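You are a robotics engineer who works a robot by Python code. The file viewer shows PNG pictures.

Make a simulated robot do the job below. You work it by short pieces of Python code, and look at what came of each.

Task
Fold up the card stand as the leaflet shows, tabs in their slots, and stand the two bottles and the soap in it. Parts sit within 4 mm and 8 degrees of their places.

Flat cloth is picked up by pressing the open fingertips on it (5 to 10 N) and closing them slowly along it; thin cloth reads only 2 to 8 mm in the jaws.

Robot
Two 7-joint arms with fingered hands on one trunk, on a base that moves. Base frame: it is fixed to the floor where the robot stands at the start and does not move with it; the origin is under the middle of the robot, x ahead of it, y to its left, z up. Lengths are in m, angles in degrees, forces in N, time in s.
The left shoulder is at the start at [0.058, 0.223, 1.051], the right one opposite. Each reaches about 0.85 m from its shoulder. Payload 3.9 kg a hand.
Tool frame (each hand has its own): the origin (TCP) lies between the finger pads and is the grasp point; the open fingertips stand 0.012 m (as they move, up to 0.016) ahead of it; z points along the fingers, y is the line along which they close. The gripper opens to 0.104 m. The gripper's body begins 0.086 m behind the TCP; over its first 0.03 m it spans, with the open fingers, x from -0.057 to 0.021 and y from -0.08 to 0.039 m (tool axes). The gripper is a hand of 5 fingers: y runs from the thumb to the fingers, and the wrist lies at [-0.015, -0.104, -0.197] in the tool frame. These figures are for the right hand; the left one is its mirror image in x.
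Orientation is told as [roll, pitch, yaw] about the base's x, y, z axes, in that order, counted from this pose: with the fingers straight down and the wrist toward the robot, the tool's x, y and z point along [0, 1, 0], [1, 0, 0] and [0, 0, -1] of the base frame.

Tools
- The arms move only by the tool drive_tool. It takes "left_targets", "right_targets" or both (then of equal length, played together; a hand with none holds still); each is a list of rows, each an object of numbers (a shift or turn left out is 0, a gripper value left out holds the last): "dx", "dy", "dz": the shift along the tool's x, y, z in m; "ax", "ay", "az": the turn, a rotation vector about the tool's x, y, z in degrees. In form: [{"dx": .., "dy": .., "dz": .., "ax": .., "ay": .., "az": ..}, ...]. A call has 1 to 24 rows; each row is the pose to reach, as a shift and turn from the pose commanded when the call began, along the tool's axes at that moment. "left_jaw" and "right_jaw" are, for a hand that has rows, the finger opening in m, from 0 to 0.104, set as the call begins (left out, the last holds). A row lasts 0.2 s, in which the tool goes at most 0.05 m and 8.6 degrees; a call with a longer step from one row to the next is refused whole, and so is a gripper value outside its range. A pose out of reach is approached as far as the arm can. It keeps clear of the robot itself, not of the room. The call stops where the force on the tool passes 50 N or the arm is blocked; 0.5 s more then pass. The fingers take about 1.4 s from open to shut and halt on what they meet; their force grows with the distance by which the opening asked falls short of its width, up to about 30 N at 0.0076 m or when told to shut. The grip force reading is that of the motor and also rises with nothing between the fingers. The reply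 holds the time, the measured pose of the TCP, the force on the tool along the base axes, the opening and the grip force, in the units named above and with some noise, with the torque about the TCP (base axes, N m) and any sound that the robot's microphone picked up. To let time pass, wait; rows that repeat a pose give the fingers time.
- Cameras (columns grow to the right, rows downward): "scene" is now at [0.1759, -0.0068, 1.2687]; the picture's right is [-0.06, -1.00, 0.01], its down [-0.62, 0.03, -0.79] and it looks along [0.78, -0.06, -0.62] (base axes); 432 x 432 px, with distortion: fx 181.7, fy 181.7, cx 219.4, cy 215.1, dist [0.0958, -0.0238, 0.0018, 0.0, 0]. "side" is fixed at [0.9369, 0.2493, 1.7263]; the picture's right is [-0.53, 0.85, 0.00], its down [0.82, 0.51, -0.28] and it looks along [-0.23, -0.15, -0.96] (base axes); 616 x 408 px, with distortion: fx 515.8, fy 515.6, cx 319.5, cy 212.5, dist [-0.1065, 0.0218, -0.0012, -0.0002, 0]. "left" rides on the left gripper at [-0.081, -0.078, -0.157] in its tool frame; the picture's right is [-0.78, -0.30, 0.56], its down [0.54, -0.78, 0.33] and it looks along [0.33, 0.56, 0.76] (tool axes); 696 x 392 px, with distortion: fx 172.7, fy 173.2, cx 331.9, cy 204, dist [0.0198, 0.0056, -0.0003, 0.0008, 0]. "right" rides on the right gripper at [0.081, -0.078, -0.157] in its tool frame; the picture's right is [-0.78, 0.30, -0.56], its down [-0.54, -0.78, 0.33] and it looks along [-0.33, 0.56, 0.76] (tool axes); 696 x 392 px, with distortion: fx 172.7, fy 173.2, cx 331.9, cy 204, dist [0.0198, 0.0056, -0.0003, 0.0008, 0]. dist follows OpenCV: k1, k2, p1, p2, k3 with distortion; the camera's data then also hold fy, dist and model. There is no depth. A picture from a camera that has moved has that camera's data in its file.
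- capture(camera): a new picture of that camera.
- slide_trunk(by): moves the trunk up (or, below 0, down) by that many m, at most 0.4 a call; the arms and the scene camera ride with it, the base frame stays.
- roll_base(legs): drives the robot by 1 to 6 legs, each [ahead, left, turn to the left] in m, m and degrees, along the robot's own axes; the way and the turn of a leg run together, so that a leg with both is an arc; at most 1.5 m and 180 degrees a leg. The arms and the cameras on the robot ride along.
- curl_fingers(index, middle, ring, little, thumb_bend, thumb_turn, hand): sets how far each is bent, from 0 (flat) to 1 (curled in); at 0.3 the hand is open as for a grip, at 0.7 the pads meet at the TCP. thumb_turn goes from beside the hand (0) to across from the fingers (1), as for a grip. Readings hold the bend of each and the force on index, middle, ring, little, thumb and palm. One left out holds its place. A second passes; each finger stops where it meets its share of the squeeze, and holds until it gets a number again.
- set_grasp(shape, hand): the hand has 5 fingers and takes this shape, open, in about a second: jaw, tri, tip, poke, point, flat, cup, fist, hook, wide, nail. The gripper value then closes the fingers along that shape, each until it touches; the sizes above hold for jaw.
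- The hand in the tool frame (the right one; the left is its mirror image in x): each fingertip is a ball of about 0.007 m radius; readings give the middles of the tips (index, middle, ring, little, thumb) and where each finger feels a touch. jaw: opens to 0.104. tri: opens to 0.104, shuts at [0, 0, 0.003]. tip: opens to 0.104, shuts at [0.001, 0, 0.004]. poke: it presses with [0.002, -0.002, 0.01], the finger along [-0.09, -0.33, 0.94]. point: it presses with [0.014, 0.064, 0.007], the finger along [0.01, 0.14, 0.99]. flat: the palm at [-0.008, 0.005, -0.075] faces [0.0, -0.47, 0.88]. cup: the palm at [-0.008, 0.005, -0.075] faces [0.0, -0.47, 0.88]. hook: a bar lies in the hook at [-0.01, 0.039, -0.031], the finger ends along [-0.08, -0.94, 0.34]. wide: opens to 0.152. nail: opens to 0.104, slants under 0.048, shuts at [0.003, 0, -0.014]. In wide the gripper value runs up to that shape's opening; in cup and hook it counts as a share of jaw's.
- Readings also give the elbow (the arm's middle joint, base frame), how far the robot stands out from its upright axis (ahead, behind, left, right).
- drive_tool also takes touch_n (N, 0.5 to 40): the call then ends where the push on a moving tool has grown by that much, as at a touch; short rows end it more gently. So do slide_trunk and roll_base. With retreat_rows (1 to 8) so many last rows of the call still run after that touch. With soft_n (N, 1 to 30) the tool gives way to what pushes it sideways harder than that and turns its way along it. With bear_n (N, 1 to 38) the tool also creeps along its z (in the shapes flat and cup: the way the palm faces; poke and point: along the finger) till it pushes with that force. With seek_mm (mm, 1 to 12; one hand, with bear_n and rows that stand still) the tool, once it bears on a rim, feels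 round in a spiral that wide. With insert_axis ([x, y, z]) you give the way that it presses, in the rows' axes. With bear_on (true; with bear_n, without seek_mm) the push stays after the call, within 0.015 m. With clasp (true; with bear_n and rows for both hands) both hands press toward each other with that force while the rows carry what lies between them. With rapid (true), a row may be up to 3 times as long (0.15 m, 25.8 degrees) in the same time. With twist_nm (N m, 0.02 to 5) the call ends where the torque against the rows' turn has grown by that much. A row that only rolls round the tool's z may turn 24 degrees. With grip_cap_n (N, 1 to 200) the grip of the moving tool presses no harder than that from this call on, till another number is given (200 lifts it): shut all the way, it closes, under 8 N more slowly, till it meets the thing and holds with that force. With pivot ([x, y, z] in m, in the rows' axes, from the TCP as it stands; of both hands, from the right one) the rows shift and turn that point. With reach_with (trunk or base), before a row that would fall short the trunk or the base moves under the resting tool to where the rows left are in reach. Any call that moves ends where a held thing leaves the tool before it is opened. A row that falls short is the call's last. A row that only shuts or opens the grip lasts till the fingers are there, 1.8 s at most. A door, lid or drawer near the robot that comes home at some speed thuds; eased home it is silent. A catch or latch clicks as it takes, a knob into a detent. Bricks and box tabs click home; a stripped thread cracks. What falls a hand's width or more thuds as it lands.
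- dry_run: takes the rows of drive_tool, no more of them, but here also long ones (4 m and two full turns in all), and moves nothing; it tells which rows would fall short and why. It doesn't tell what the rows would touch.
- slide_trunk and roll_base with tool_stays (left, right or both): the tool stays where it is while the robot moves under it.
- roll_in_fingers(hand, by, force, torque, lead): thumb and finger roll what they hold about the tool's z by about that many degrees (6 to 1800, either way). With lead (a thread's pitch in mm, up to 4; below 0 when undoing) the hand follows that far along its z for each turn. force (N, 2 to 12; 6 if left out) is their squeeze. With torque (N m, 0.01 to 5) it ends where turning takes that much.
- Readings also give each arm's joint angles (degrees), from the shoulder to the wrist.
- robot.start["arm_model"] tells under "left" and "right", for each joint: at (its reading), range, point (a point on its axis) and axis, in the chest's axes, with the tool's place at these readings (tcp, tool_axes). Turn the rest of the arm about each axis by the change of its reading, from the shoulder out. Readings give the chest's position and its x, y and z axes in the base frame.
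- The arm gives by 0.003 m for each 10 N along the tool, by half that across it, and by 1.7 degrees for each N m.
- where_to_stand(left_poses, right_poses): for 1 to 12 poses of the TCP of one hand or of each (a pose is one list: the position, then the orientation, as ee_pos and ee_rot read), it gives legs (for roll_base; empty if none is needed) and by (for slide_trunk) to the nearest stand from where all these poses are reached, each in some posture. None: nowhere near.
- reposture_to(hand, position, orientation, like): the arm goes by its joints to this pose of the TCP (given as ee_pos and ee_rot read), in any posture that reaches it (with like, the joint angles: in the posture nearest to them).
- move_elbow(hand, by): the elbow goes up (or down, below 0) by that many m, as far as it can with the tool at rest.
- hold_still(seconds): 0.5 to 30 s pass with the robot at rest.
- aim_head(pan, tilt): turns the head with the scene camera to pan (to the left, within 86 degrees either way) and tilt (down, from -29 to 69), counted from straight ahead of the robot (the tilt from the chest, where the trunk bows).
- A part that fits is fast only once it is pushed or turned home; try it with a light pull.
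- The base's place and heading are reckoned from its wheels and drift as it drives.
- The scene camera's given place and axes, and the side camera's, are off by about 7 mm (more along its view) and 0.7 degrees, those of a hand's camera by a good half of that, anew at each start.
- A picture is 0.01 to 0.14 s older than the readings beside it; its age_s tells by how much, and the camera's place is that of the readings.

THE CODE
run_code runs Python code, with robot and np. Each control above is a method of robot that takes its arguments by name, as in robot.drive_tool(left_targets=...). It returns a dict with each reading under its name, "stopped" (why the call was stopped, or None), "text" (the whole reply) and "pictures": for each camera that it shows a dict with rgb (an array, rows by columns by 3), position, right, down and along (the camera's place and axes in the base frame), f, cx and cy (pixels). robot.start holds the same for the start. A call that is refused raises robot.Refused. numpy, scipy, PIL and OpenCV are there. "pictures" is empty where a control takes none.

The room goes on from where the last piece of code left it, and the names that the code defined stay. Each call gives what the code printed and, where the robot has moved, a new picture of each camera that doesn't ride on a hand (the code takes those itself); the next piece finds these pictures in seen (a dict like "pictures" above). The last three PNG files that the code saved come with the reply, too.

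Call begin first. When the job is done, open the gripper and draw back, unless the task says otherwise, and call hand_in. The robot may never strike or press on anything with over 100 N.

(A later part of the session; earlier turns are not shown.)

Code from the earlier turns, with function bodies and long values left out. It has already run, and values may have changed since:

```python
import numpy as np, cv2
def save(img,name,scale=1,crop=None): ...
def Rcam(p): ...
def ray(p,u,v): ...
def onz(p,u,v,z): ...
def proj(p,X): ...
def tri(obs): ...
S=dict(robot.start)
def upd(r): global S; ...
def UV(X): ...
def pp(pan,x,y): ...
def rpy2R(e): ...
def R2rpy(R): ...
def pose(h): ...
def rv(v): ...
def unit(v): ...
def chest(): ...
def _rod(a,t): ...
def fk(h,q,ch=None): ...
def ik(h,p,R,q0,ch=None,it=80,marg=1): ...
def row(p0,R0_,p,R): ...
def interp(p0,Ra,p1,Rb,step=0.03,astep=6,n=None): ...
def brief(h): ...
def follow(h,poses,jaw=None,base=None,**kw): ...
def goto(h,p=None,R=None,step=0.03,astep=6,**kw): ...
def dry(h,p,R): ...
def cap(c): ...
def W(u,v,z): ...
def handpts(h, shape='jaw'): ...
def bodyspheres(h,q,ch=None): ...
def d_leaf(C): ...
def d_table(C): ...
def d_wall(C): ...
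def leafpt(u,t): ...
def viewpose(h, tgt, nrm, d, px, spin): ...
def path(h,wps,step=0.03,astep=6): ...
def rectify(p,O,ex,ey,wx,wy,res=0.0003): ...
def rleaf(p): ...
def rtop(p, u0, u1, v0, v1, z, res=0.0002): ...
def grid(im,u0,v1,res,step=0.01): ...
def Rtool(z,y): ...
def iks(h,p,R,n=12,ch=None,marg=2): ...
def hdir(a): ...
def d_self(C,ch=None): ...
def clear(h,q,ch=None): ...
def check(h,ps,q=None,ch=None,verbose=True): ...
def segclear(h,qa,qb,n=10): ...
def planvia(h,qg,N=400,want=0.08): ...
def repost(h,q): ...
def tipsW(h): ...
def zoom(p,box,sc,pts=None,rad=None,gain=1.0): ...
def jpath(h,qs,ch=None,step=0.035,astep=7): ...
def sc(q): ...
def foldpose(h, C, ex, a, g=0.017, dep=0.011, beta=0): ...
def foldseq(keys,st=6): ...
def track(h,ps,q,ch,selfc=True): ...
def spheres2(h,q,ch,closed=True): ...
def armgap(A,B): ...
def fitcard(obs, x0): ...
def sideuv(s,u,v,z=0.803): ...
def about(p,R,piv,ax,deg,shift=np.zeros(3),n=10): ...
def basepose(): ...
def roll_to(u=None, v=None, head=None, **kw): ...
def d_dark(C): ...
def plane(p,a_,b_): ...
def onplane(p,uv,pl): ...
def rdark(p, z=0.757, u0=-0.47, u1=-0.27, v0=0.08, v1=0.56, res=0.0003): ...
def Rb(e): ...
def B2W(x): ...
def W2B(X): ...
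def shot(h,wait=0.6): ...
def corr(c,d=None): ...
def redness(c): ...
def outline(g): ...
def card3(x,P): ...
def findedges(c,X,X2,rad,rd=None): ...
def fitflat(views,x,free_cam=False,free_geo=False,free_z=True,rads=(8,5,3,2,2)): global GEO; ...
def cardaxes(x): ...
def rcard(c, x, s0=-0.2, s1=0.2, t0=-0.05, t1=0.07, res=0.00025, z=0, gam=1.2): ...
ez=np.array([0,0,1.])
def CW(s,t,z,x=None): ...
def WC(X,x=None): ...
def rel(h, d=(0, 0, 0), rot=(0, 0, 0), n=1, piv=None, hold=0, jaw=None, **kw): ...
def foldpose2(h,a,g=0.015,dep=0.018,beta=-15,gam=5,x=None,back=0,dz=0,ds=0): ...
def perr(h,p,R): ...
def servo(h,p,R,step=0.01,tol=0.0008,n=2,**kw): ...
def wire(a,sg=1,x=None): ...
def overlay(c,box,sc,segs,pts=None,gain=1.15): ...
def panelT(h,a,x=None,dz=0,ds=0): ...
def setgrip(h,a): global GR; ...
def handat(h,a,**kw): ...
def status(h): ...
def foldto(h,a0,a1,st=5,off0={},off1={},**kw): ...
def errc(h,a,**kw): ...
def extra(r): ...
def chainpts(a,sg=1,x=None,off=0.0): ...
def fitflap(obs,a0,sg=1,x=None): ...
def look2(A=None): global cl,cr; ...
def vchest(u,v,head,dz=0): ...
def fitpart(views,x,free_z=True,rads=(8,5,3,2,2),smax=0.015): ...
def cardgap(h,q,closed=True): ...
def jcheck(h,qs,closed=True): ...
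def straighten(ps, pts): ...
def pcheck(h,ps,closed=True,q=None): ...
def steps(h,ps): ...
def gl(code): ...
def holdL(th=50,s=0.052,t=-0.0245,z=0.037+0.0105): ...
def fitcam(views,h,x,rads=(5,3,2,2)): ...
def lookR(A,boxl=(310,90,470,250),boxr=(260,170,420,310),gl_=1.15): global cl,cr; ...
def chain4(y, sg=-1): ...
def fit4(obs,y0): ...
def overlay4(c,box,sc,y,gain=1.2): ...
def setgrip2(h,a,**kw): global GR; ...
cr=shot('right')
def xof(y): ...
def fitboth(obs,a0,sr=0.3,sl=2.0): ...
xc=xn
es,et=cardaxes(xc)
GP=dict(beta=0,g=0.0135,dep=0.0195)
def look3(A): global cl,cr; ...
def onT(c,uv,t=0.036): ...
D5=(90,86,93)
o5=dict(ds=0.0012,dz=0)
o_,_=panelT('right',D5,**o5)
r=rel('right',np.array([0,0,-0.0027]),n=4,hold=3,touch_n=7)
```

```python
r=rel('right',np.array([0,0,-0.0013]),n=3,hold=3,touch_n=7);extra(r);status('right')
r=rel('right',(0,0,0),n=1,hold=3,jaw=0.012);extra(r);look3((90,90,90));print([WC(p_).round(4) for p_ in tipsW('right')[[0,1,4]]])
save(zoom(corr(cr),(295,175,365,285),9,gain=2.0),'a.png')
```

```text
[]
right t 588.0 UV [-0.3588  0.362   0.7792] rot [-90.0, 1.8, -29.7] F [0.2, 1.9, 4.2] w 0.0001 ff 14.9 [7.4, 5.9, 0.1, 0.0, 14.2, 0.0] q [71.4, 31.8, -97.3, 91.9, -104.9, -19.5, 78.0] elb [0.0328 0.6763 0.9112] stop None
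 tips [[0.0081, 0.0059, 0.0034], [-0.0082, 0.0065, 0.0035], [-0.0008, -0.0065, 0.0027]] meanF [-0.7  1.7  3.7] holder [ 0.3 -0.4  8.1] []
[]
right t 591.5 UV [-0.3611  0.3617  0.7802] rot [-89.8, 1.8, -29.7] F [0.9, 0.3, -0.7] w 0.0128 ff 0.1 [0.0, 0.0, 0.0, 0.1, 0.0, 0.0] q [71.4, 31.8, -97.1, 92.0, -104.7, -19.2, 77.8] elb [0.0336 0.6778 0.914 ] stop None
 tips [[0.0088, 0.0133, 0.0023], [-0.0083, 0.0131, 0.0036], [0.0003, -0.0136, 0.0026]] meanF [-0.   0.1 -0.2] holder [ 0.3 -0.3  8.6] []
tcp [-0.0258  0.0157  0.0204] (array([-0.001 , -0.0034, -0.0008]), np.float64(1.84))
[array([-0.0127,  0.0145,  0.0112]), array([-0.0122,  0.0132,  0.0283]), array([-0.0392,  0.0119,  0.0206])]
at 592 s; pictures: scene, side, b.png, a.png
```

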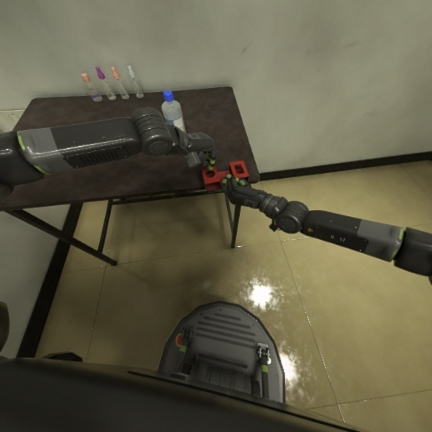

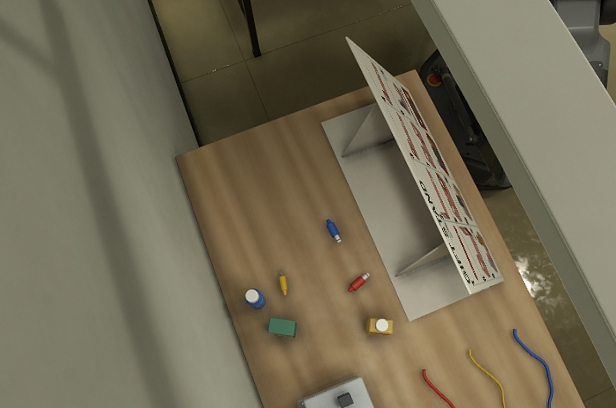

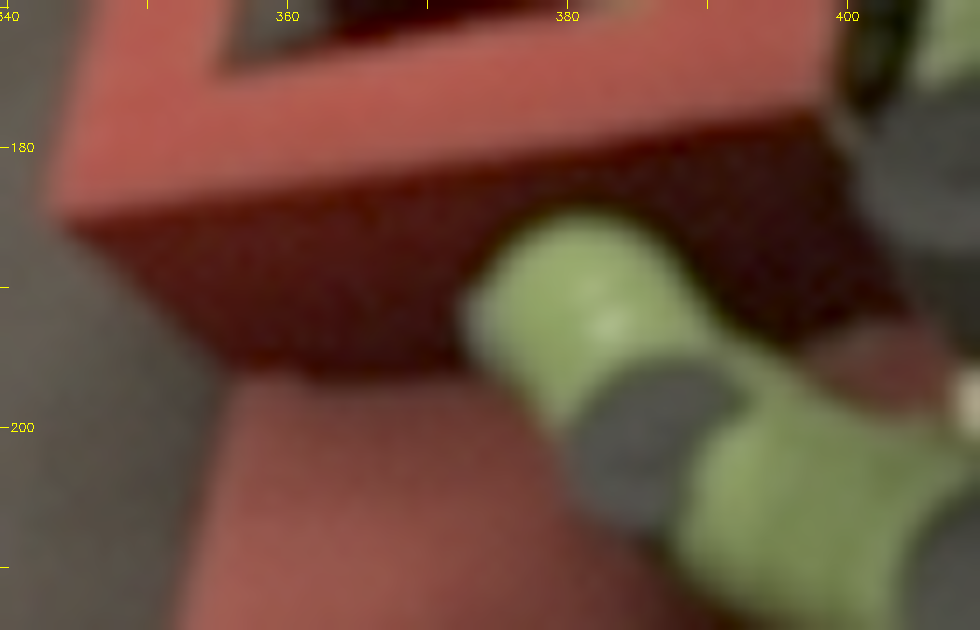

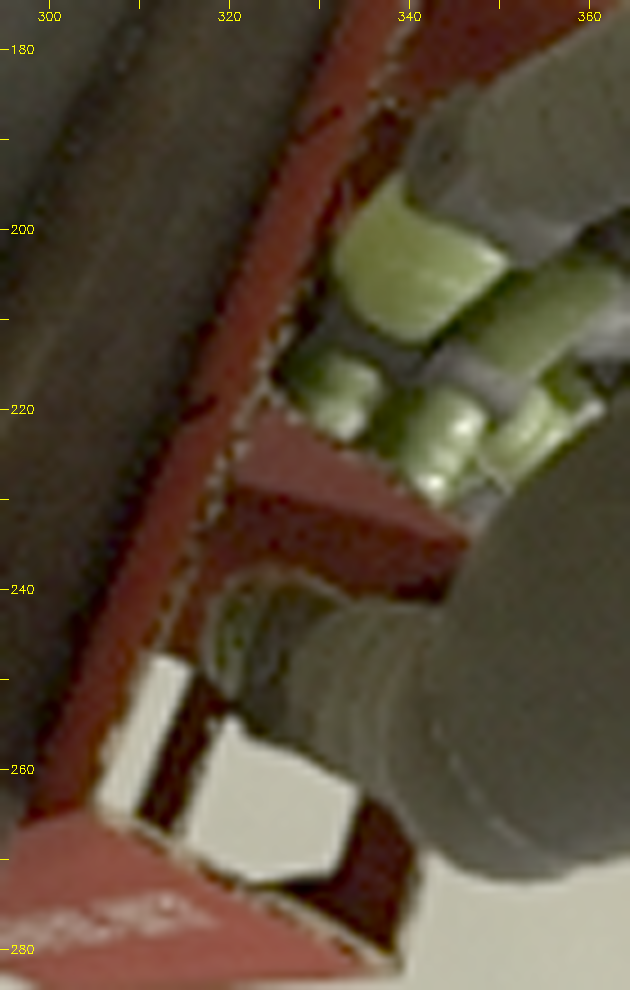

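```python
r=rel('right',et*0.04+ez*0.0008,n=10,touch_n=2);extra(r);status('right')
r=rel('right',et*0.05+ez*0.07+es*0.03,n=5,touch_n=4);extra(r)
cr=shot('right');cl=cap('left');cl['hand']='left';cs=cap('scene')
segs=wire((90,90,90),1)+wire((90,90,90),-1)
uv=proj(corr(cr),CW(0,0,0.018))[0].astype(int);print(uv)
save(overlay(cr,np.array([uv[0]-70,uv[1]-70,uv[0]+70,uv[1]+70]),7,segs,gain=1.4),'a.png')
save(overlay(cl,np.array([310,130,450,290]),6,segs,gain=1.3),'b.png')
save(zoom(cs,(180,130,280,220),9),'c.png')
```

```text
[]
right t 596.3 UV [-0.3187  0.3638  0.7779] rot [-89.8, 1.8, -29.7] F [0.4, 0.2, 0.0] w 0.0128 ff 0.0 [0.0, 0.0, 0.0, 0.0, 0.0, 0.1] q [65.7, 37.0, -93.1, 100.5, -99.6, -17.1, 67.2] elb [0.0662 0.6949 0.8957] stop None
 tips [[0.0088, 0.0133, 0.0023], [-0.0083, 0.0131, 0.0036], [0.0003, -0.0136, 0.0026]] meanF [-0.   0.1 -0.2] holder [ 0.3 -0.3  8.6] []
[]
[247 230]
at 602 s; pictures: scene, side, a.png, b.png, c.png
```

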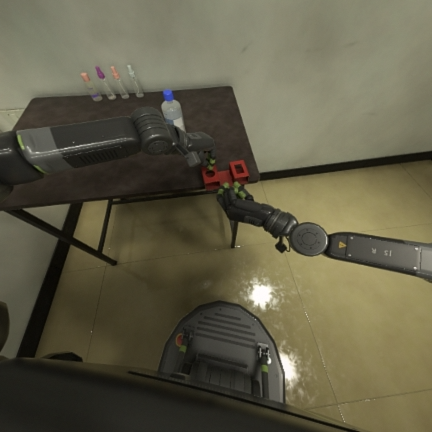

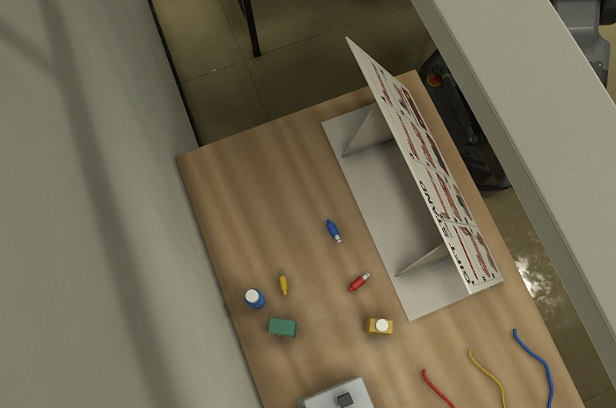

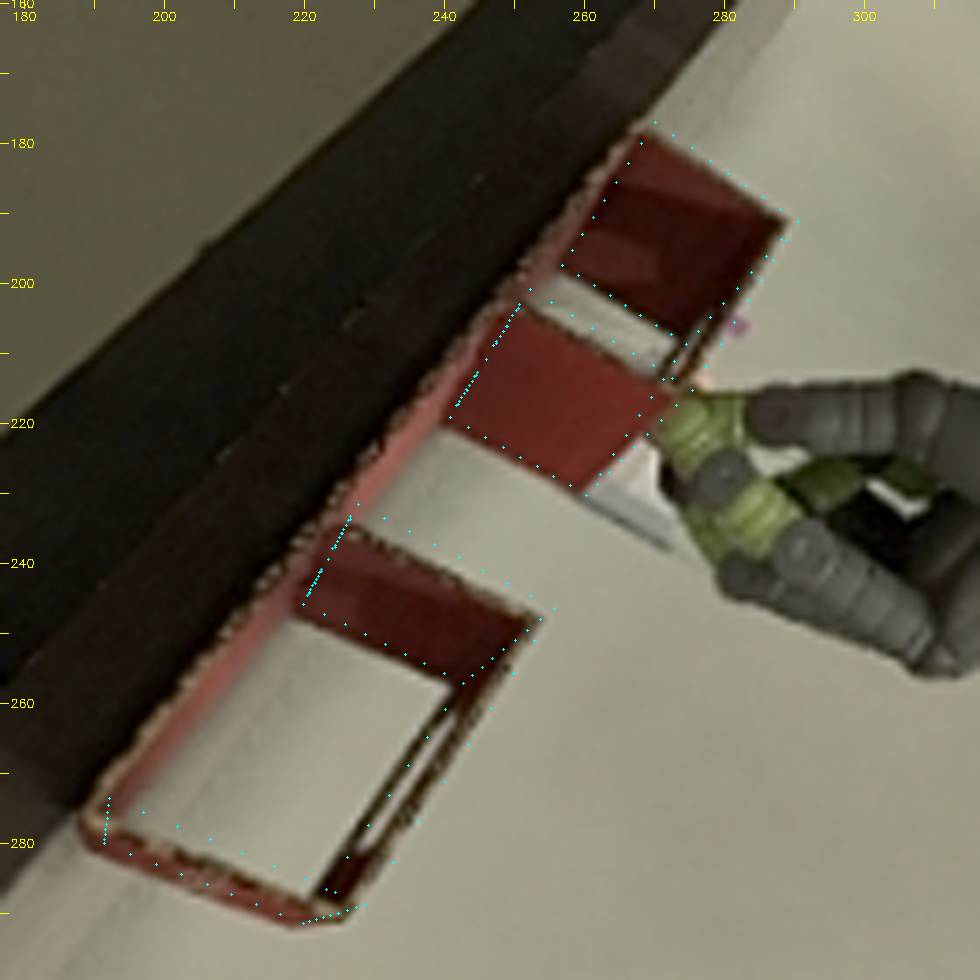

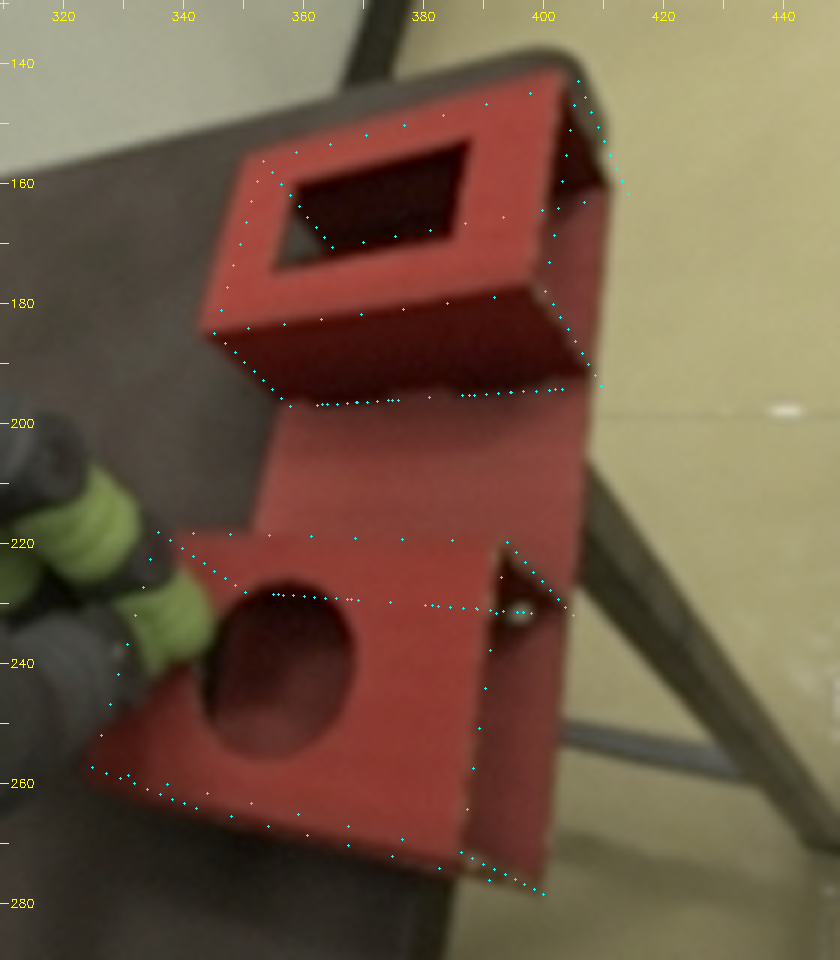

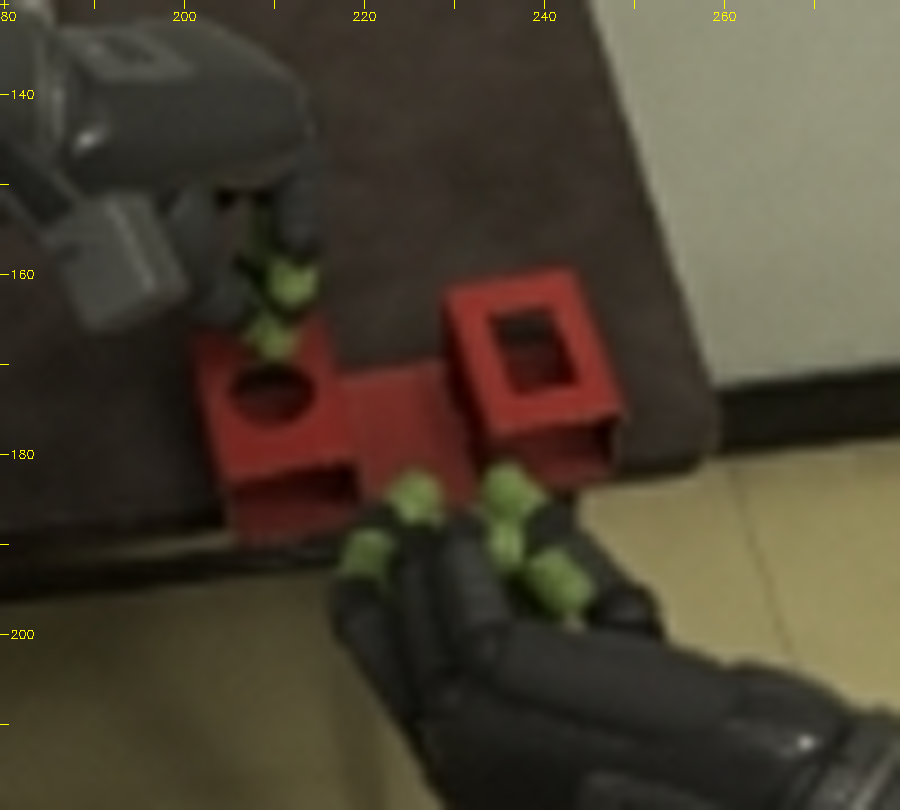

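```python
P={nm:onT(cr,uv) for nm,uv in[('sq c1',(188.7,276.5)),('sq c2',(225.3,289.3)),('sq c3',(253.8,247.8)),('sq in',(225.5,234)),('rd in',(250,202)),('rd c1',(267.5,178.3)),('rd c2',(288.7,191.3))]}
for k,v_ in P.items():print(k,v_.round(4))
ang=lambda a,b:np.degrees(np.arctan2(P[b][2]-P[a][2],P[b][0]-P[a][0])).round(1)
print('base',ang('sq c1','rd c1'),'sq outer',ang('sq c1','sq c2'),'sq top',ang('sq c2','sq c3'),'sq inner',ang('sq in','sq c3'),'rd outer',ang('rd c1','rd c2'))
save(rcard(cl,xc,-0.14,0.14,-0.05,0.07,0.0003,-0.002,1.5),'a.png')
```

```text
sq c1 [-0.075   0.036  -0.0017]
sq c2 [-0.0735  0.036   0.0321]
sq c3 [-0.0264  0.036   0.0337]
sq in [-0.0274  0.036  -0.    ]
rd in [ 0.0209  0.036  -0.0011]
rd c1 [ 0.0673  0.036  -0.0026]
rd c2 [0.0699 0.036  0.0325]
base -0.4 sq outer 87.4 sq top 1.9 sq inner 88.3 rd outer 85.9
at 602 s; pictures: a.png
```

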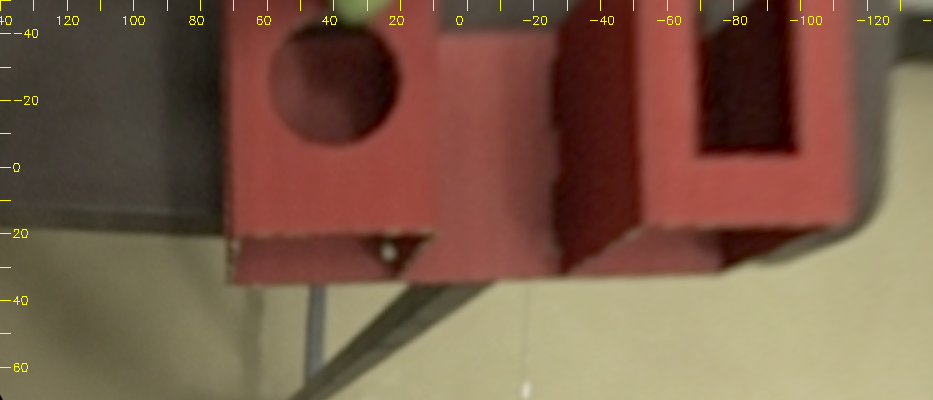

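```python
r=rel('left',ez*0.001,n=1,hold=2);status('left')
r=rel('left',et*0.0135,n=9,hold=2,touch_n=9);extra(r);status('left')
cl=shot('left');cr=shot('right')
save(rcard(cl,xc,-0.14,0.14,-0.05,0.07,0.0003,-0.002,1.5),'a.png')
save(overlay(cl,np.array([310,130,450,290]),6,[],gain=1.3),'b.png');print([WC(p_).round(4) for p_ in tipsW('left')[[0,1]]])
```

```text
left t 604.3 UV [-0.4006  0.2869  0.8044] rot [0.0, -8.9, -179.8] F [-0.6, -0.1, 8.7] w 0.0001 ff 14.8 [0.1, 0.0, 0.0, 0.0, 0.0, 0.0] q [91.2, 48.5, -90.1, 101.7, 62.7, -42.3, 29.0] elb [-0.2276 -0.113   1.0153] stop None
 tips [[-0.0087, 0.0011, 0.0033], [0.01, 0.0001, 0.0012], [0.0012, 0.0019, 0.0013]] meanF [ 0.4 -0.1  8.6] holder [-0.4 -0.2  0. ] []
[]
left t 606.8 UV [-0.3873  0.2845  0.8059] rot [0.1, -8.9, -179.7] F [-1.5, -0.9, 6.4] w 0.0001 ff 14.6 [0.1, 0.0, 0.0, 0.0, 0.0, 0.1] q [90.7, 49.2, -89.7, 104.8, 60.0, -43.7, 32.0] elb [-0.226  -0.1183  1.0145] stop None
 tips [[-0.0103, 0.0019, 0.0029], [0.0094, 0.0, 0.0032], [0.0012, 0.0019, 0.0013]] meanF [-0.  -2.8  6.6] holder [0.1 0.1 0. ] []
[array([ 0.043 , -0.0047,  0.0435]), array([ 0.0557, -0.0198,  0.0429])]
at 609 s; pictures: scene, side, a.png, b.png
```

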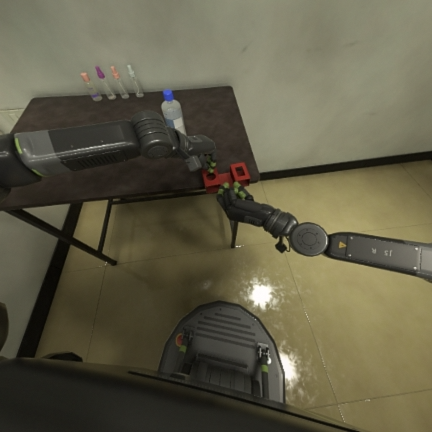

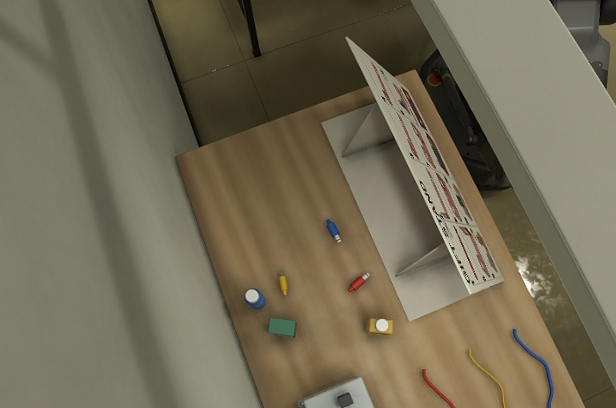

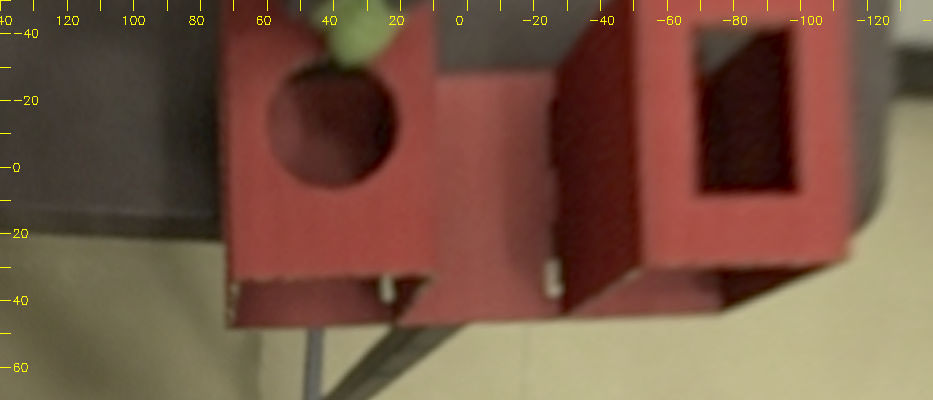

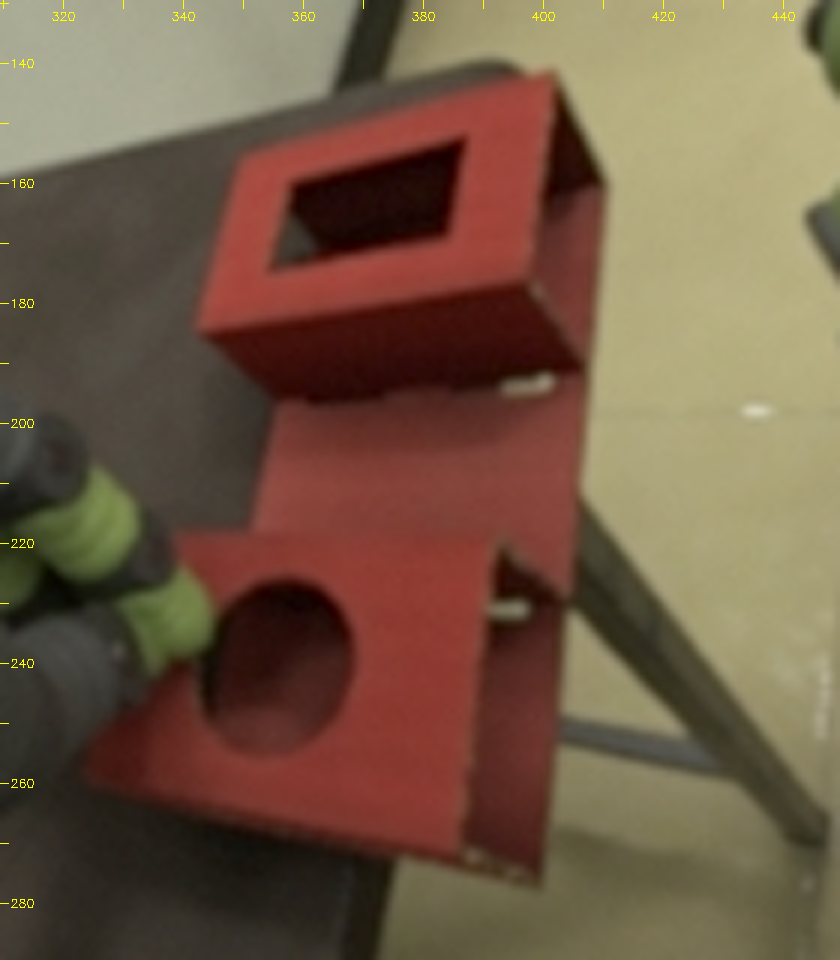

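```python
xc=xof([-0.003,0.011,1.6]);xc[2]=0.7597;es,et=cardaxes(xc)
def basepinch(back=0,dep=0.018,s=0,dz=0,gam=5,x=None,yaw=0):
    x=xc if x is None else x;e_s,e_t=cardaxes(x);z=rv([0,0,yaw])@(-e_t);gm=np.radians(gam)
    R=Rtool(np.cos(gm)*z+np.sin(gm)*ez,ez);return CW(s,0.036-dep+back,-0.001+dz,x)-0.003*R[:,2],R
ps=path('right',[(None,None),(CW(-0.01,0.11,0.06),basepinch()[1]),basepinch(0.055)],step=0.02,astep=6)[1:]
Q=pcheck('right',ps+[basepinch(0.03),basepinch(0)]);print(Q[::4].round())
```

```text
right 22 err 0.0002 marg 25.7 clear [ 0.655  0.595  0.972 -0.009  0.123] card -0.006 arm 0.05 q [  45.    8.  -84.   61. -111.  -77.  144.]
[[  65.   42.  -90.  118.  -64.  -19.   34.]
 [  53.   40.  -83.  111. -106.  -29.   83.]
 [  49.   35.  -86.  104. -112.  -48.  103.]
 [  44.   29.  -85.   98. -112.  -64.  117.]
 [  40.   22.  -84.   90. -110.  -74.  130.]
 [  42.   12.  -84.   68. -111.  -77.  140.]]
at 609 s; pictures: none, as the robot has not moved
```

```python
r=follow('right',ps,jaw=0.016,touch_n=6);extra(r)
servo('right',*basepinch(0.04),touch_n=4);brief('right')
cr=shot('right');cl=cap('left');cl['hand']='left';segs=wire((90,90,90),1)+wire((90,90,90),-1)
save(overlay(cr,np.array([240,170,420,310]),5,segs,pts=tipsW('right')[[0,1,4]],gain=1.5),'a.png')
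save(overlay(cl,np.array([320,130,480,290]),6,segs,pts=tipsW('right')[[0,1,4]],gain=1.3),'b.png')
print([WC(p_).round(4) for p_ in tipsW('right')])
```

```text
[]
servo right [0.0006 0.3343]
right t 618.8 UV [-0.304   0.3422  0.7584] rot [178.5, -85.0, 58.3] F [0.0, -0.9, 0.5] w 0.016 ff 0.0 [0.1, 0.1, 0.0, 0.0, 0.0, 0.1] q [40.9, 12.8, -84.0, 70.1, -111.9, -77.9, 139.3] elb [0.0751 0.5506 0.7776] stop None
[array([0.0085, 0.0586, 0.0137]), array([-0.0081,  0.0593,  0.0133]), array([-0.0249,  0.1171, -0.013 ]), array([-0.0359,  0.1221, -0.0152]), array([ 0.    ,  0.0567, -0.017 ])]
at 620 s; pictures: scene, side, a.png, b.png
```

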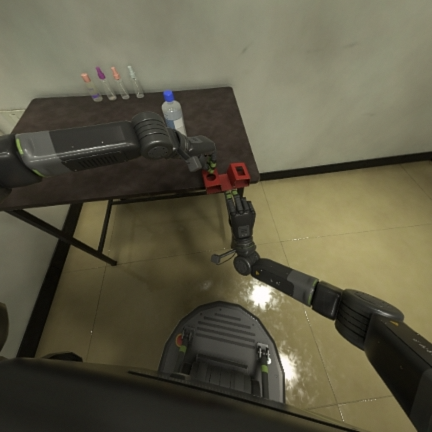

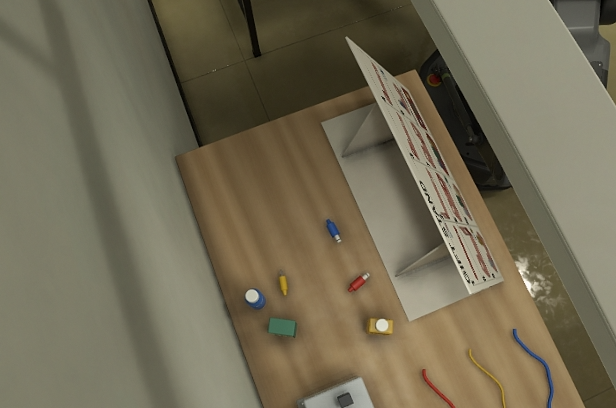

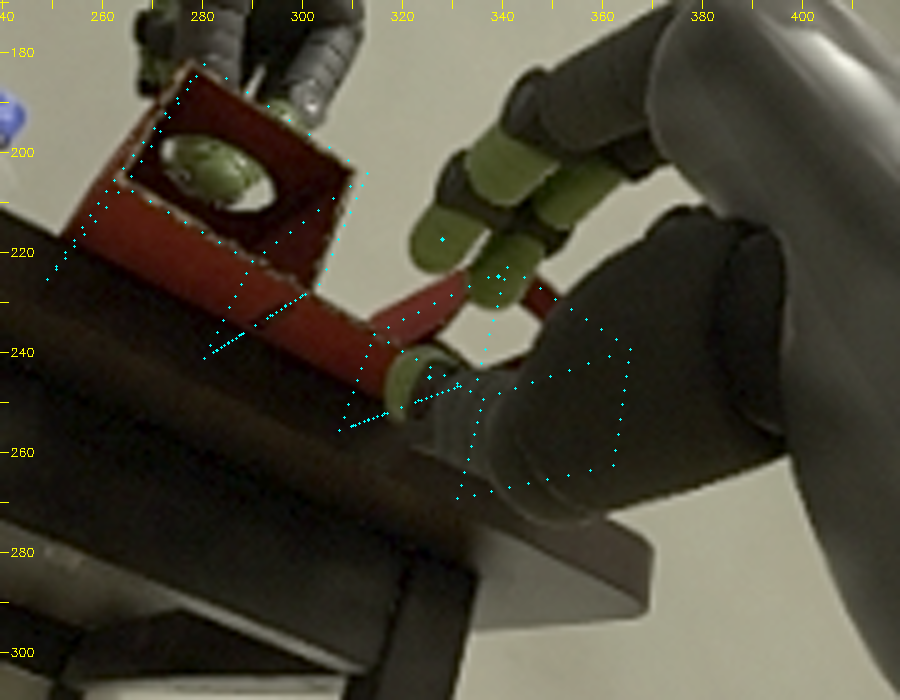

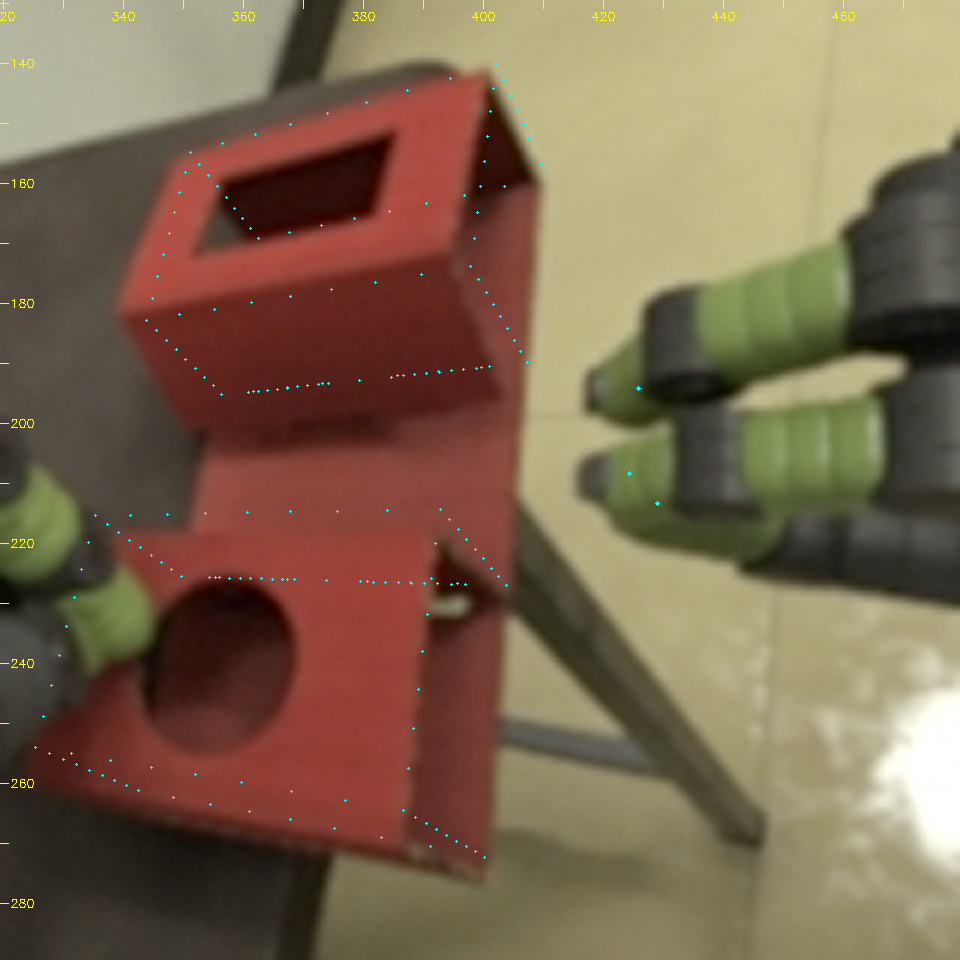

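```python
print(S['text'])
Rside=foldpose2('right',(90,90,90),beta=0)[1];pside=CW(0.005,0.105,0.088)
ps=path('right',[(CW(-0.005,0.11,0.03),None),(pside,Rside)],step=0.02,astep=6);Q=pcheck('right',ps)
r=follow('right',ps,touch_n=6);extra(r)
cr=shot('right');cl=cap('left');cl['hand']='left';status('right')
save(zoom(corr(cr),(175,160,315,300),7,gain=1.4),'a.png')
save(zoom(corr(cl),(320,130,440,290),6,gain=1.3),'b.png')
```

```text
clock: 619.5
left_ee_pos: [-0.4575, -0.1487, 0.8049]
left_ee_rot: [0.1, -8.9, -179.7]
left_wrist_force: [0.4, 0.0, 7.6]
left_mean force: [-0.33, -0.23, 7.03]
left_wrist_torque: [0.04, 0.05, 0.01]
left_grip_width: 0.0001
left_finger_force: 15.4
left_shape: tri
left_bend: [0.71, 0.72, 1.0, 1.0, 0.7, 1.0]
left_finger forces: [0.1, 0.0, 0.0, 0.0, 0.0, 0.1]
left_fingertips: [[-0.0099, 0.0012, 0.0031], [0.0094, 0.0, 0.0032], [0.0261, -0.0046, -0.0663], [0.037, -0.0062, -0.0692], [0.0012, 0.0019, 0.0013]]
left_joint angles: [90.5, 49.1, -89.8, 104.6, 60.1, -43.5, 31.9]
left_elbow: [-0.0375, -0.2525, 1.0154]
right_ee_pos: [-0.4552, -0.048, 0.7584]
right_ee_rot: [178.6, -85.0, 58.2]
right_wrist_force: [-1.1, -0.9, 0.5]
right_mean force: [0.22, -0.08, -0.03]
right_wrist_torque: [-0.02, -0.02, -0.01]
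right_grip_width: 0.016
right_finger_force: 0.0
right_shape: tri
right_bend: [0.64, 0.64, 0.95, 0.96, 0.64, 1.0]
right_finger forces: [0.0, 0.0, 0.0, 0.1, 0.1, 0.0]
right_fingertips: [[0.009, 0.0147, 0.004], [-0.0076, 0.0144, 0.0034], [-0.0248, -0.0068, -0.0564], [-0.0358, -0.0085, -0.0615], [0.0005, -0.016, 0.0033]]
right_joint angles: [40.9, 12.8, -84.0, 70.1, -111.9, -77.9, 139.3]
right_elbow: [-0.404, 0.3816, 0.7776]
trunk travel left (down, up): [-0.175, 0.217]
robot x, y, heading: [-0.0625, 0.2867, -145.3]
stands out: [0.616, 0.424, 0.525, 0.345]
chest position: [-0.0766, 0.2753, 1.0569]
chest axes: [[-0.8116, -0.5596, -0.1678], [0.5677, -0.8232, -0.0008], [-0.1376, -0.0959, 0.9858]]
head pan, tilt: [10.0, 50.0]
right 19 err 0.0002 marg 24.7 clear [0.654 0.591 0.976 0.047 0.141] card 0.03 arm 0.071 q [ 65.  43. -89. 119. -60. -15.  28.]
[]
right t 628.8 UV [-0.26    0.3407  0.8456] rot [-90.1, -0.1, -27.8] F [0.4, 0.6, 0.2] w 0.016 ff 0.0 [0.1, 0.1, 0.1, 0.0, 0.0, 0.0] q [64.2, 43.5, -87.5, 119.4, -60.4, -14.2, 27.8] elb [0.097  0.7117 0.9068] stop None
 tips [[0.009, 0.0147, 0.004], [-0.0076, 0.0144, 0.0034], [0.0005, -0.016, 0.0033]] meanF [ 0.1 -0.1 -0. ] holder [ 0.  -0.3  7. ] []
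at 629 s; pictures: scene, side, a.png, b.png
```

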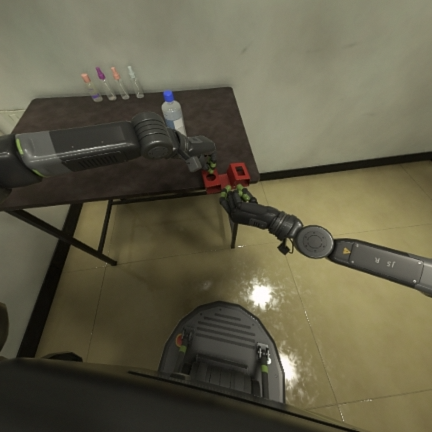

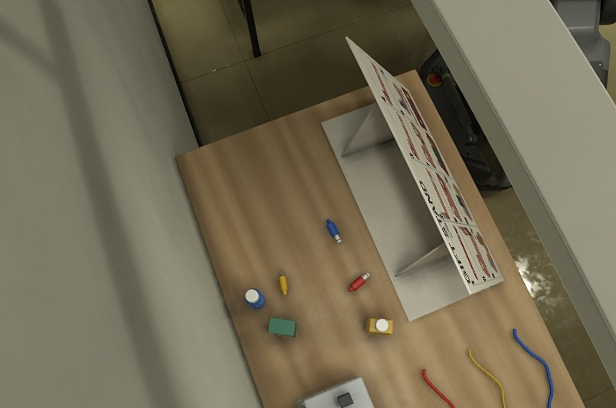

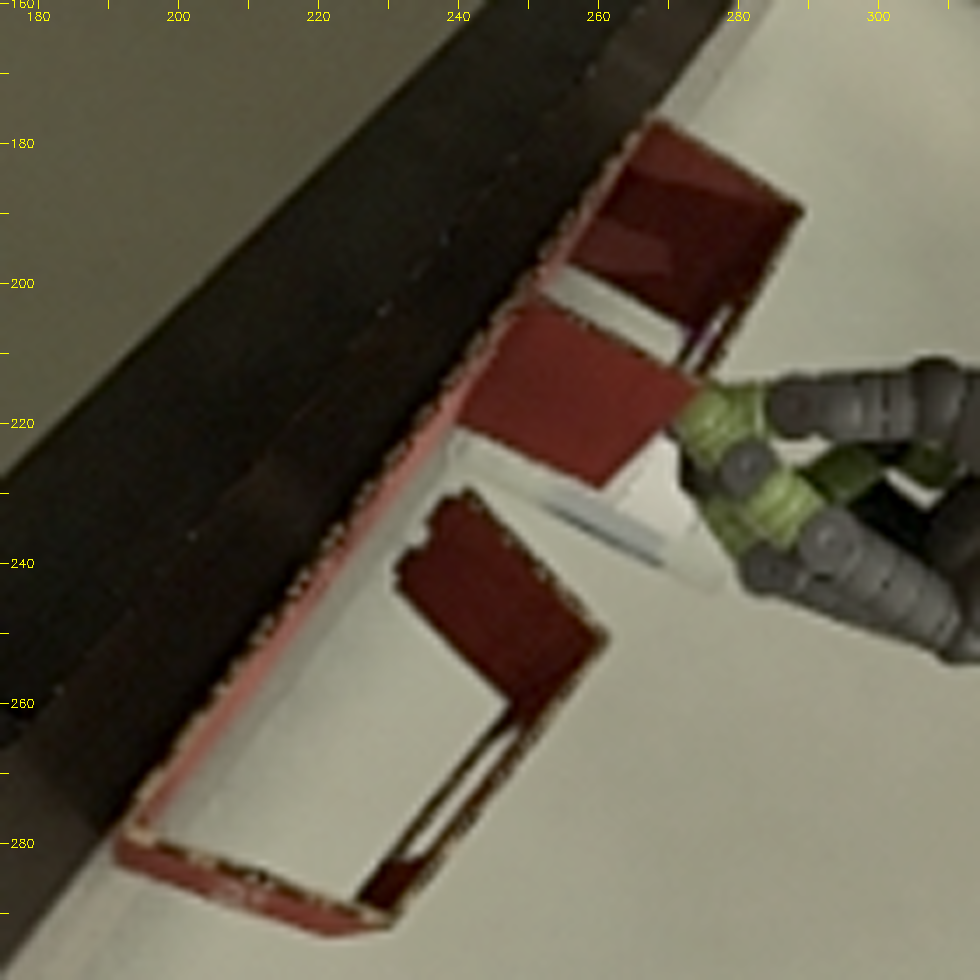

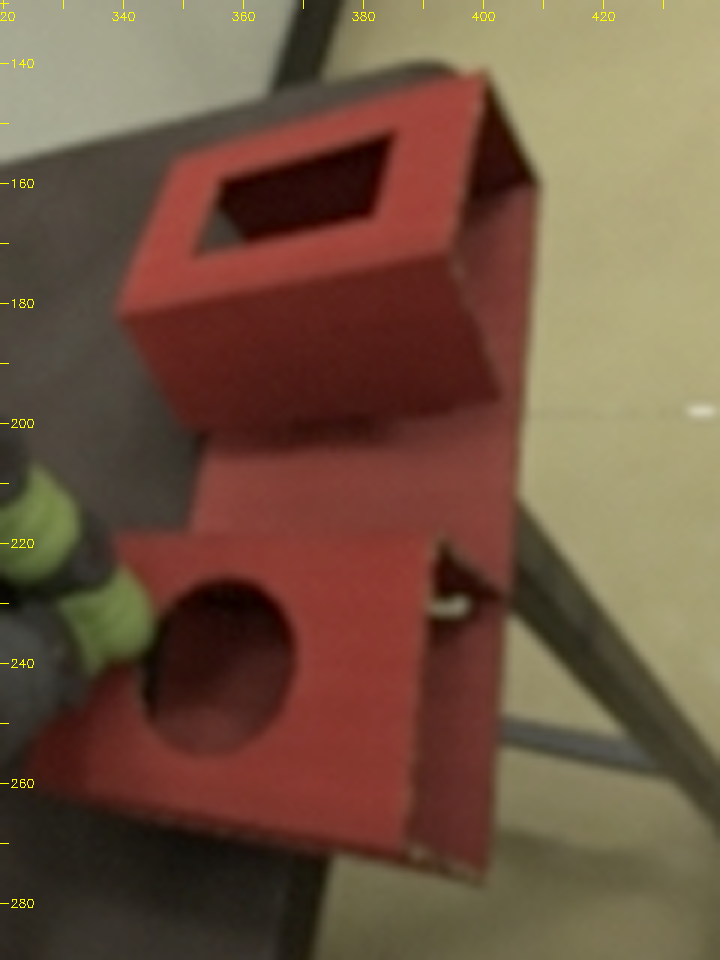

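```python
def profile(c,pts,t=0.036):
    P={nm:onT(c,uv,t) for nm,uv in pts.items()}
    for k,v_ in P.items():print(k,v_.round(4))
    ang=lambda a,b:np.degrees(np.arctan2(P[b][2]-P[a][2],P[b][0]-P[a][0]))
    b=ang('c1','rc1');f=[180-ang('c1','c2')+b,180-ang('c2','c3')+b,180-ang('c3','tip')+b]
    print('base',round(b,1),'len',np.linalg.norm(P['c1']-P['rc1']).round(4),'angles',np.diff([0]+f).round(1),'lens',[np.linalg.norm(P[a]-P[b_]).round(4) for a,b_ in[('c1','c2'),('c2','c3'),('c3','tip')]])
    if 'rc2' in P:print('round outer',round(ang('rc1','rc2')-b,1))
    return P
P=profile(cr,dict(c1=(193,279),c2=(230.6,291),c3=(260.6,250.5),tip=(241.3,229.5),rin=(250,200.5),rc1=(268,176.2),rc2=(289,189.7)))
```

```text
c1 [-0.0709  0.036  -0.0004]
c2 [-0.0697  0.036   0.0341]
c3 [-0.0227  0.036   0.0405]
tip [-0.011   0.036   0.0095]
rin [ 0.0267  0.036  -0.0017]
rc1 [ 0.0747  0.036  -0.0016]
rc2 [0.0753 0.036  0.0336]
base -0.5 len 0.1456 angles [91.5 80.3 77.1] lens [np.float64(0.0345), np.float64(0.0474), np.float64(0.0331)]
round outer 89.6
at 629 s; pictures: none, as the robot has not moved
```

```python
xc=xof([0.0022,0.001,0]);es,et=cardaxes(xc);E0=(91.5,80.3,77.1)
ps=path('right',[(CW(-0.02,0.09,0.05),foldpose2('right',E0,**GP)[1]),foldpose2('right',E0,back=0.035,**GP)],step=0.015,astep=5);Q=pcheck('right',ps)
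r=follow('right',ps,touch_n=5);extra(r)
servo('right',*foldpose2('right',E0,back=0.035,**GP),step=0.015,touch_n=3)
lookR(E0,(320,120,450,260),(260,180,400,320))
```

```text
right 8 err 0.0002 marg 27.5 clear [0.685 0.641 1.014 0.023 0.121] card 0.019 arm 0.075 q [ 20.  14. -30.  95. -58.  32.   8.]
[]
servo right [0.0011 0.3055]
right t 639.1 UV [-0.3095  0.3586  0.7884] rot [-92.0, -21.0, -27.8] F [0.4, -0.3, -0.3] w 0.016 ff 0.0 [0.0, 0.1, 0.0, 0.0, 0.0, 0.1] q [59.6, 35.3, -91.1, 95.7, -117.7, -33.8, 97.4] elb [0.078  0.6795 0.87  ] stop None
 tips [[0.009, 0.0147, 0.004], [-0.0076, 0.0144, 0.0034], [0.0005, -0.016, 0.0033]] meanF [ 0.1 -0.1  0.5] holder [ 0.  -0.   7.2] []
(array([ 0.0001,  0.0366, -0.    ]), np.float64(0.32)) holder tips [array([ 0.0435, -0.0182,  0.0421]), array([ 0.0546, -0.0334,  0.0421])]
at 639 s; pictures: scene, side, a.png, b.png
```

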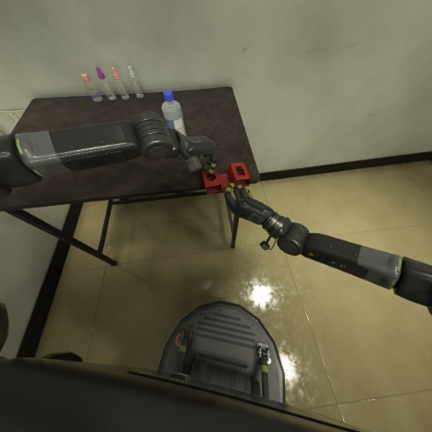

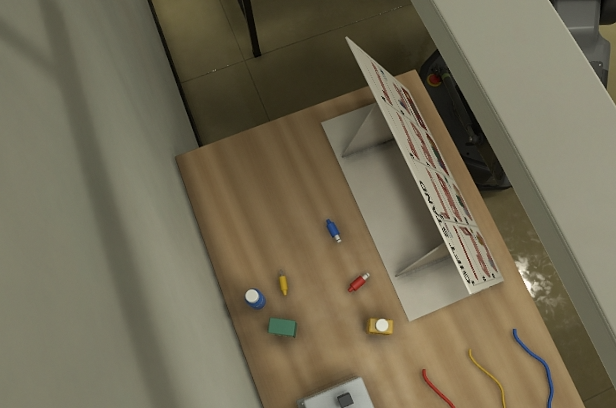

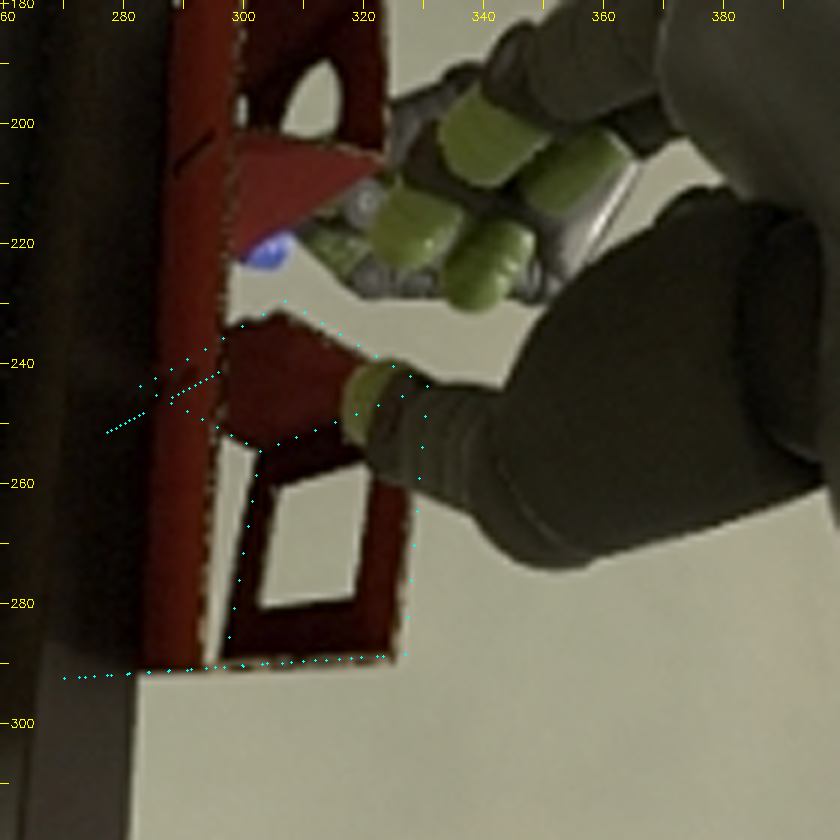

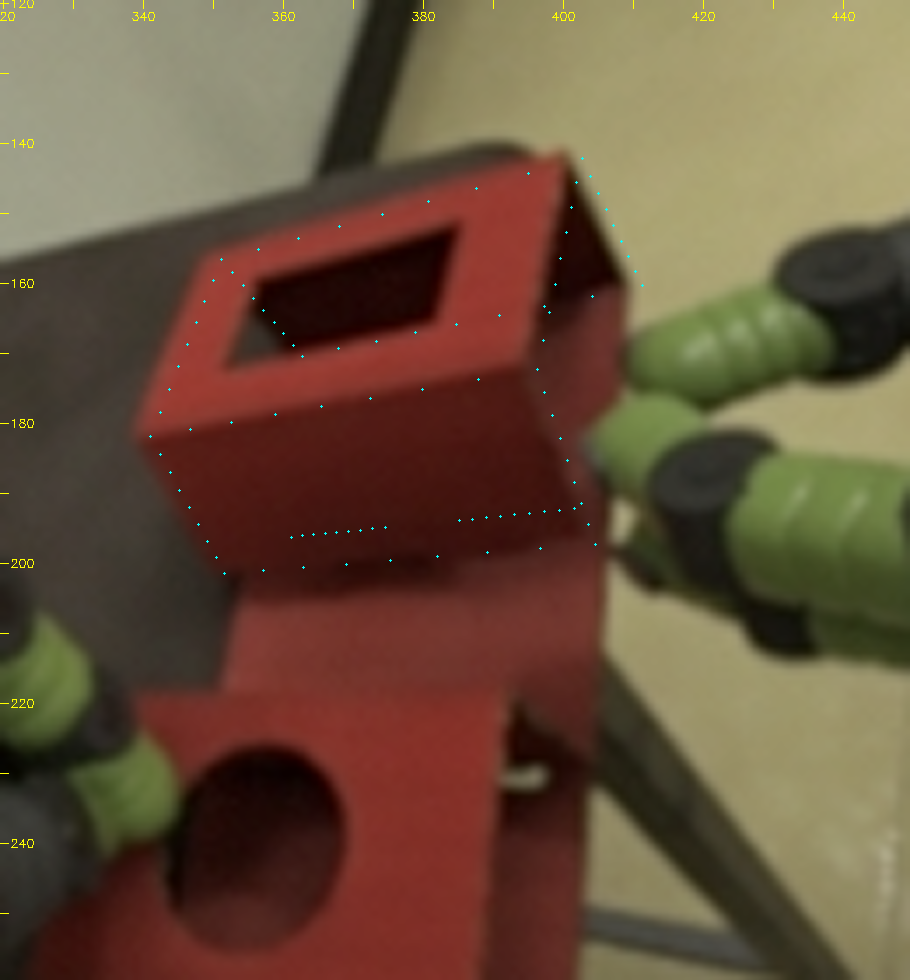

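```python
xc=xof([-0.0005,-0.0018,0]);es,et=cardaxes(xc)
servo('right',*foldpose2('right',E0,**GP),step=0.006,touch_n=3)
r=rel('right',(0,0,0),n=1,hold=2,jaw=0.0,grip_cap_n=15);extra(r)
upd(robot.hold_still(seconds=0.5));setgrip('right',E0)
lookR(E0,(320,120,450,260),(260,180,400,320))
o_,Rp=panelT('right',E0);print(((tipsW('right')[[0,1,4]]-o_)@Rp).round(4))
```

```text
servo right [0.0014 0.1248]
[]
grip [ 0.0144 -0.0199  0.0011]
right t 649.3 UV [-0.347   0.3574  0.7874] rot [-92.0, -20.9, -27.3] F [0.0, -0.5, -0.1] w 0.0001 ff 15.3 [5.4, 8.9, 0.1, 0.1, 14.4, 0.0] q [63.8, 30.5, -93.0, 87.5, -119.5, -35.2, 103.9] elb [0.047  0.6647 0.8792] stop None
 tips [[0.0077, 0.0074, 0.0041], [-0.0059, 0.0052, 0.0036], [-0.0001, -0.0056, 0.0027]] meanF [-0.   0.   0.1] holder [-0.1 -0.2  7.1] []
(array([0., 0., 0.]), np.float64(0.0)) holder tips [array([ 0.044 , -0.0164,  0.0421]), array([ 0.0551, -0.0316,  0.0421])]
[[ 0.0221 -0.0165 -0.0066]
 [ 0.0085 -0.0168 -0.0044]
 [ 0.0143 -0.0167  0.0064]]
at 650 s; pictures: scene, side, a.png, b.png
```

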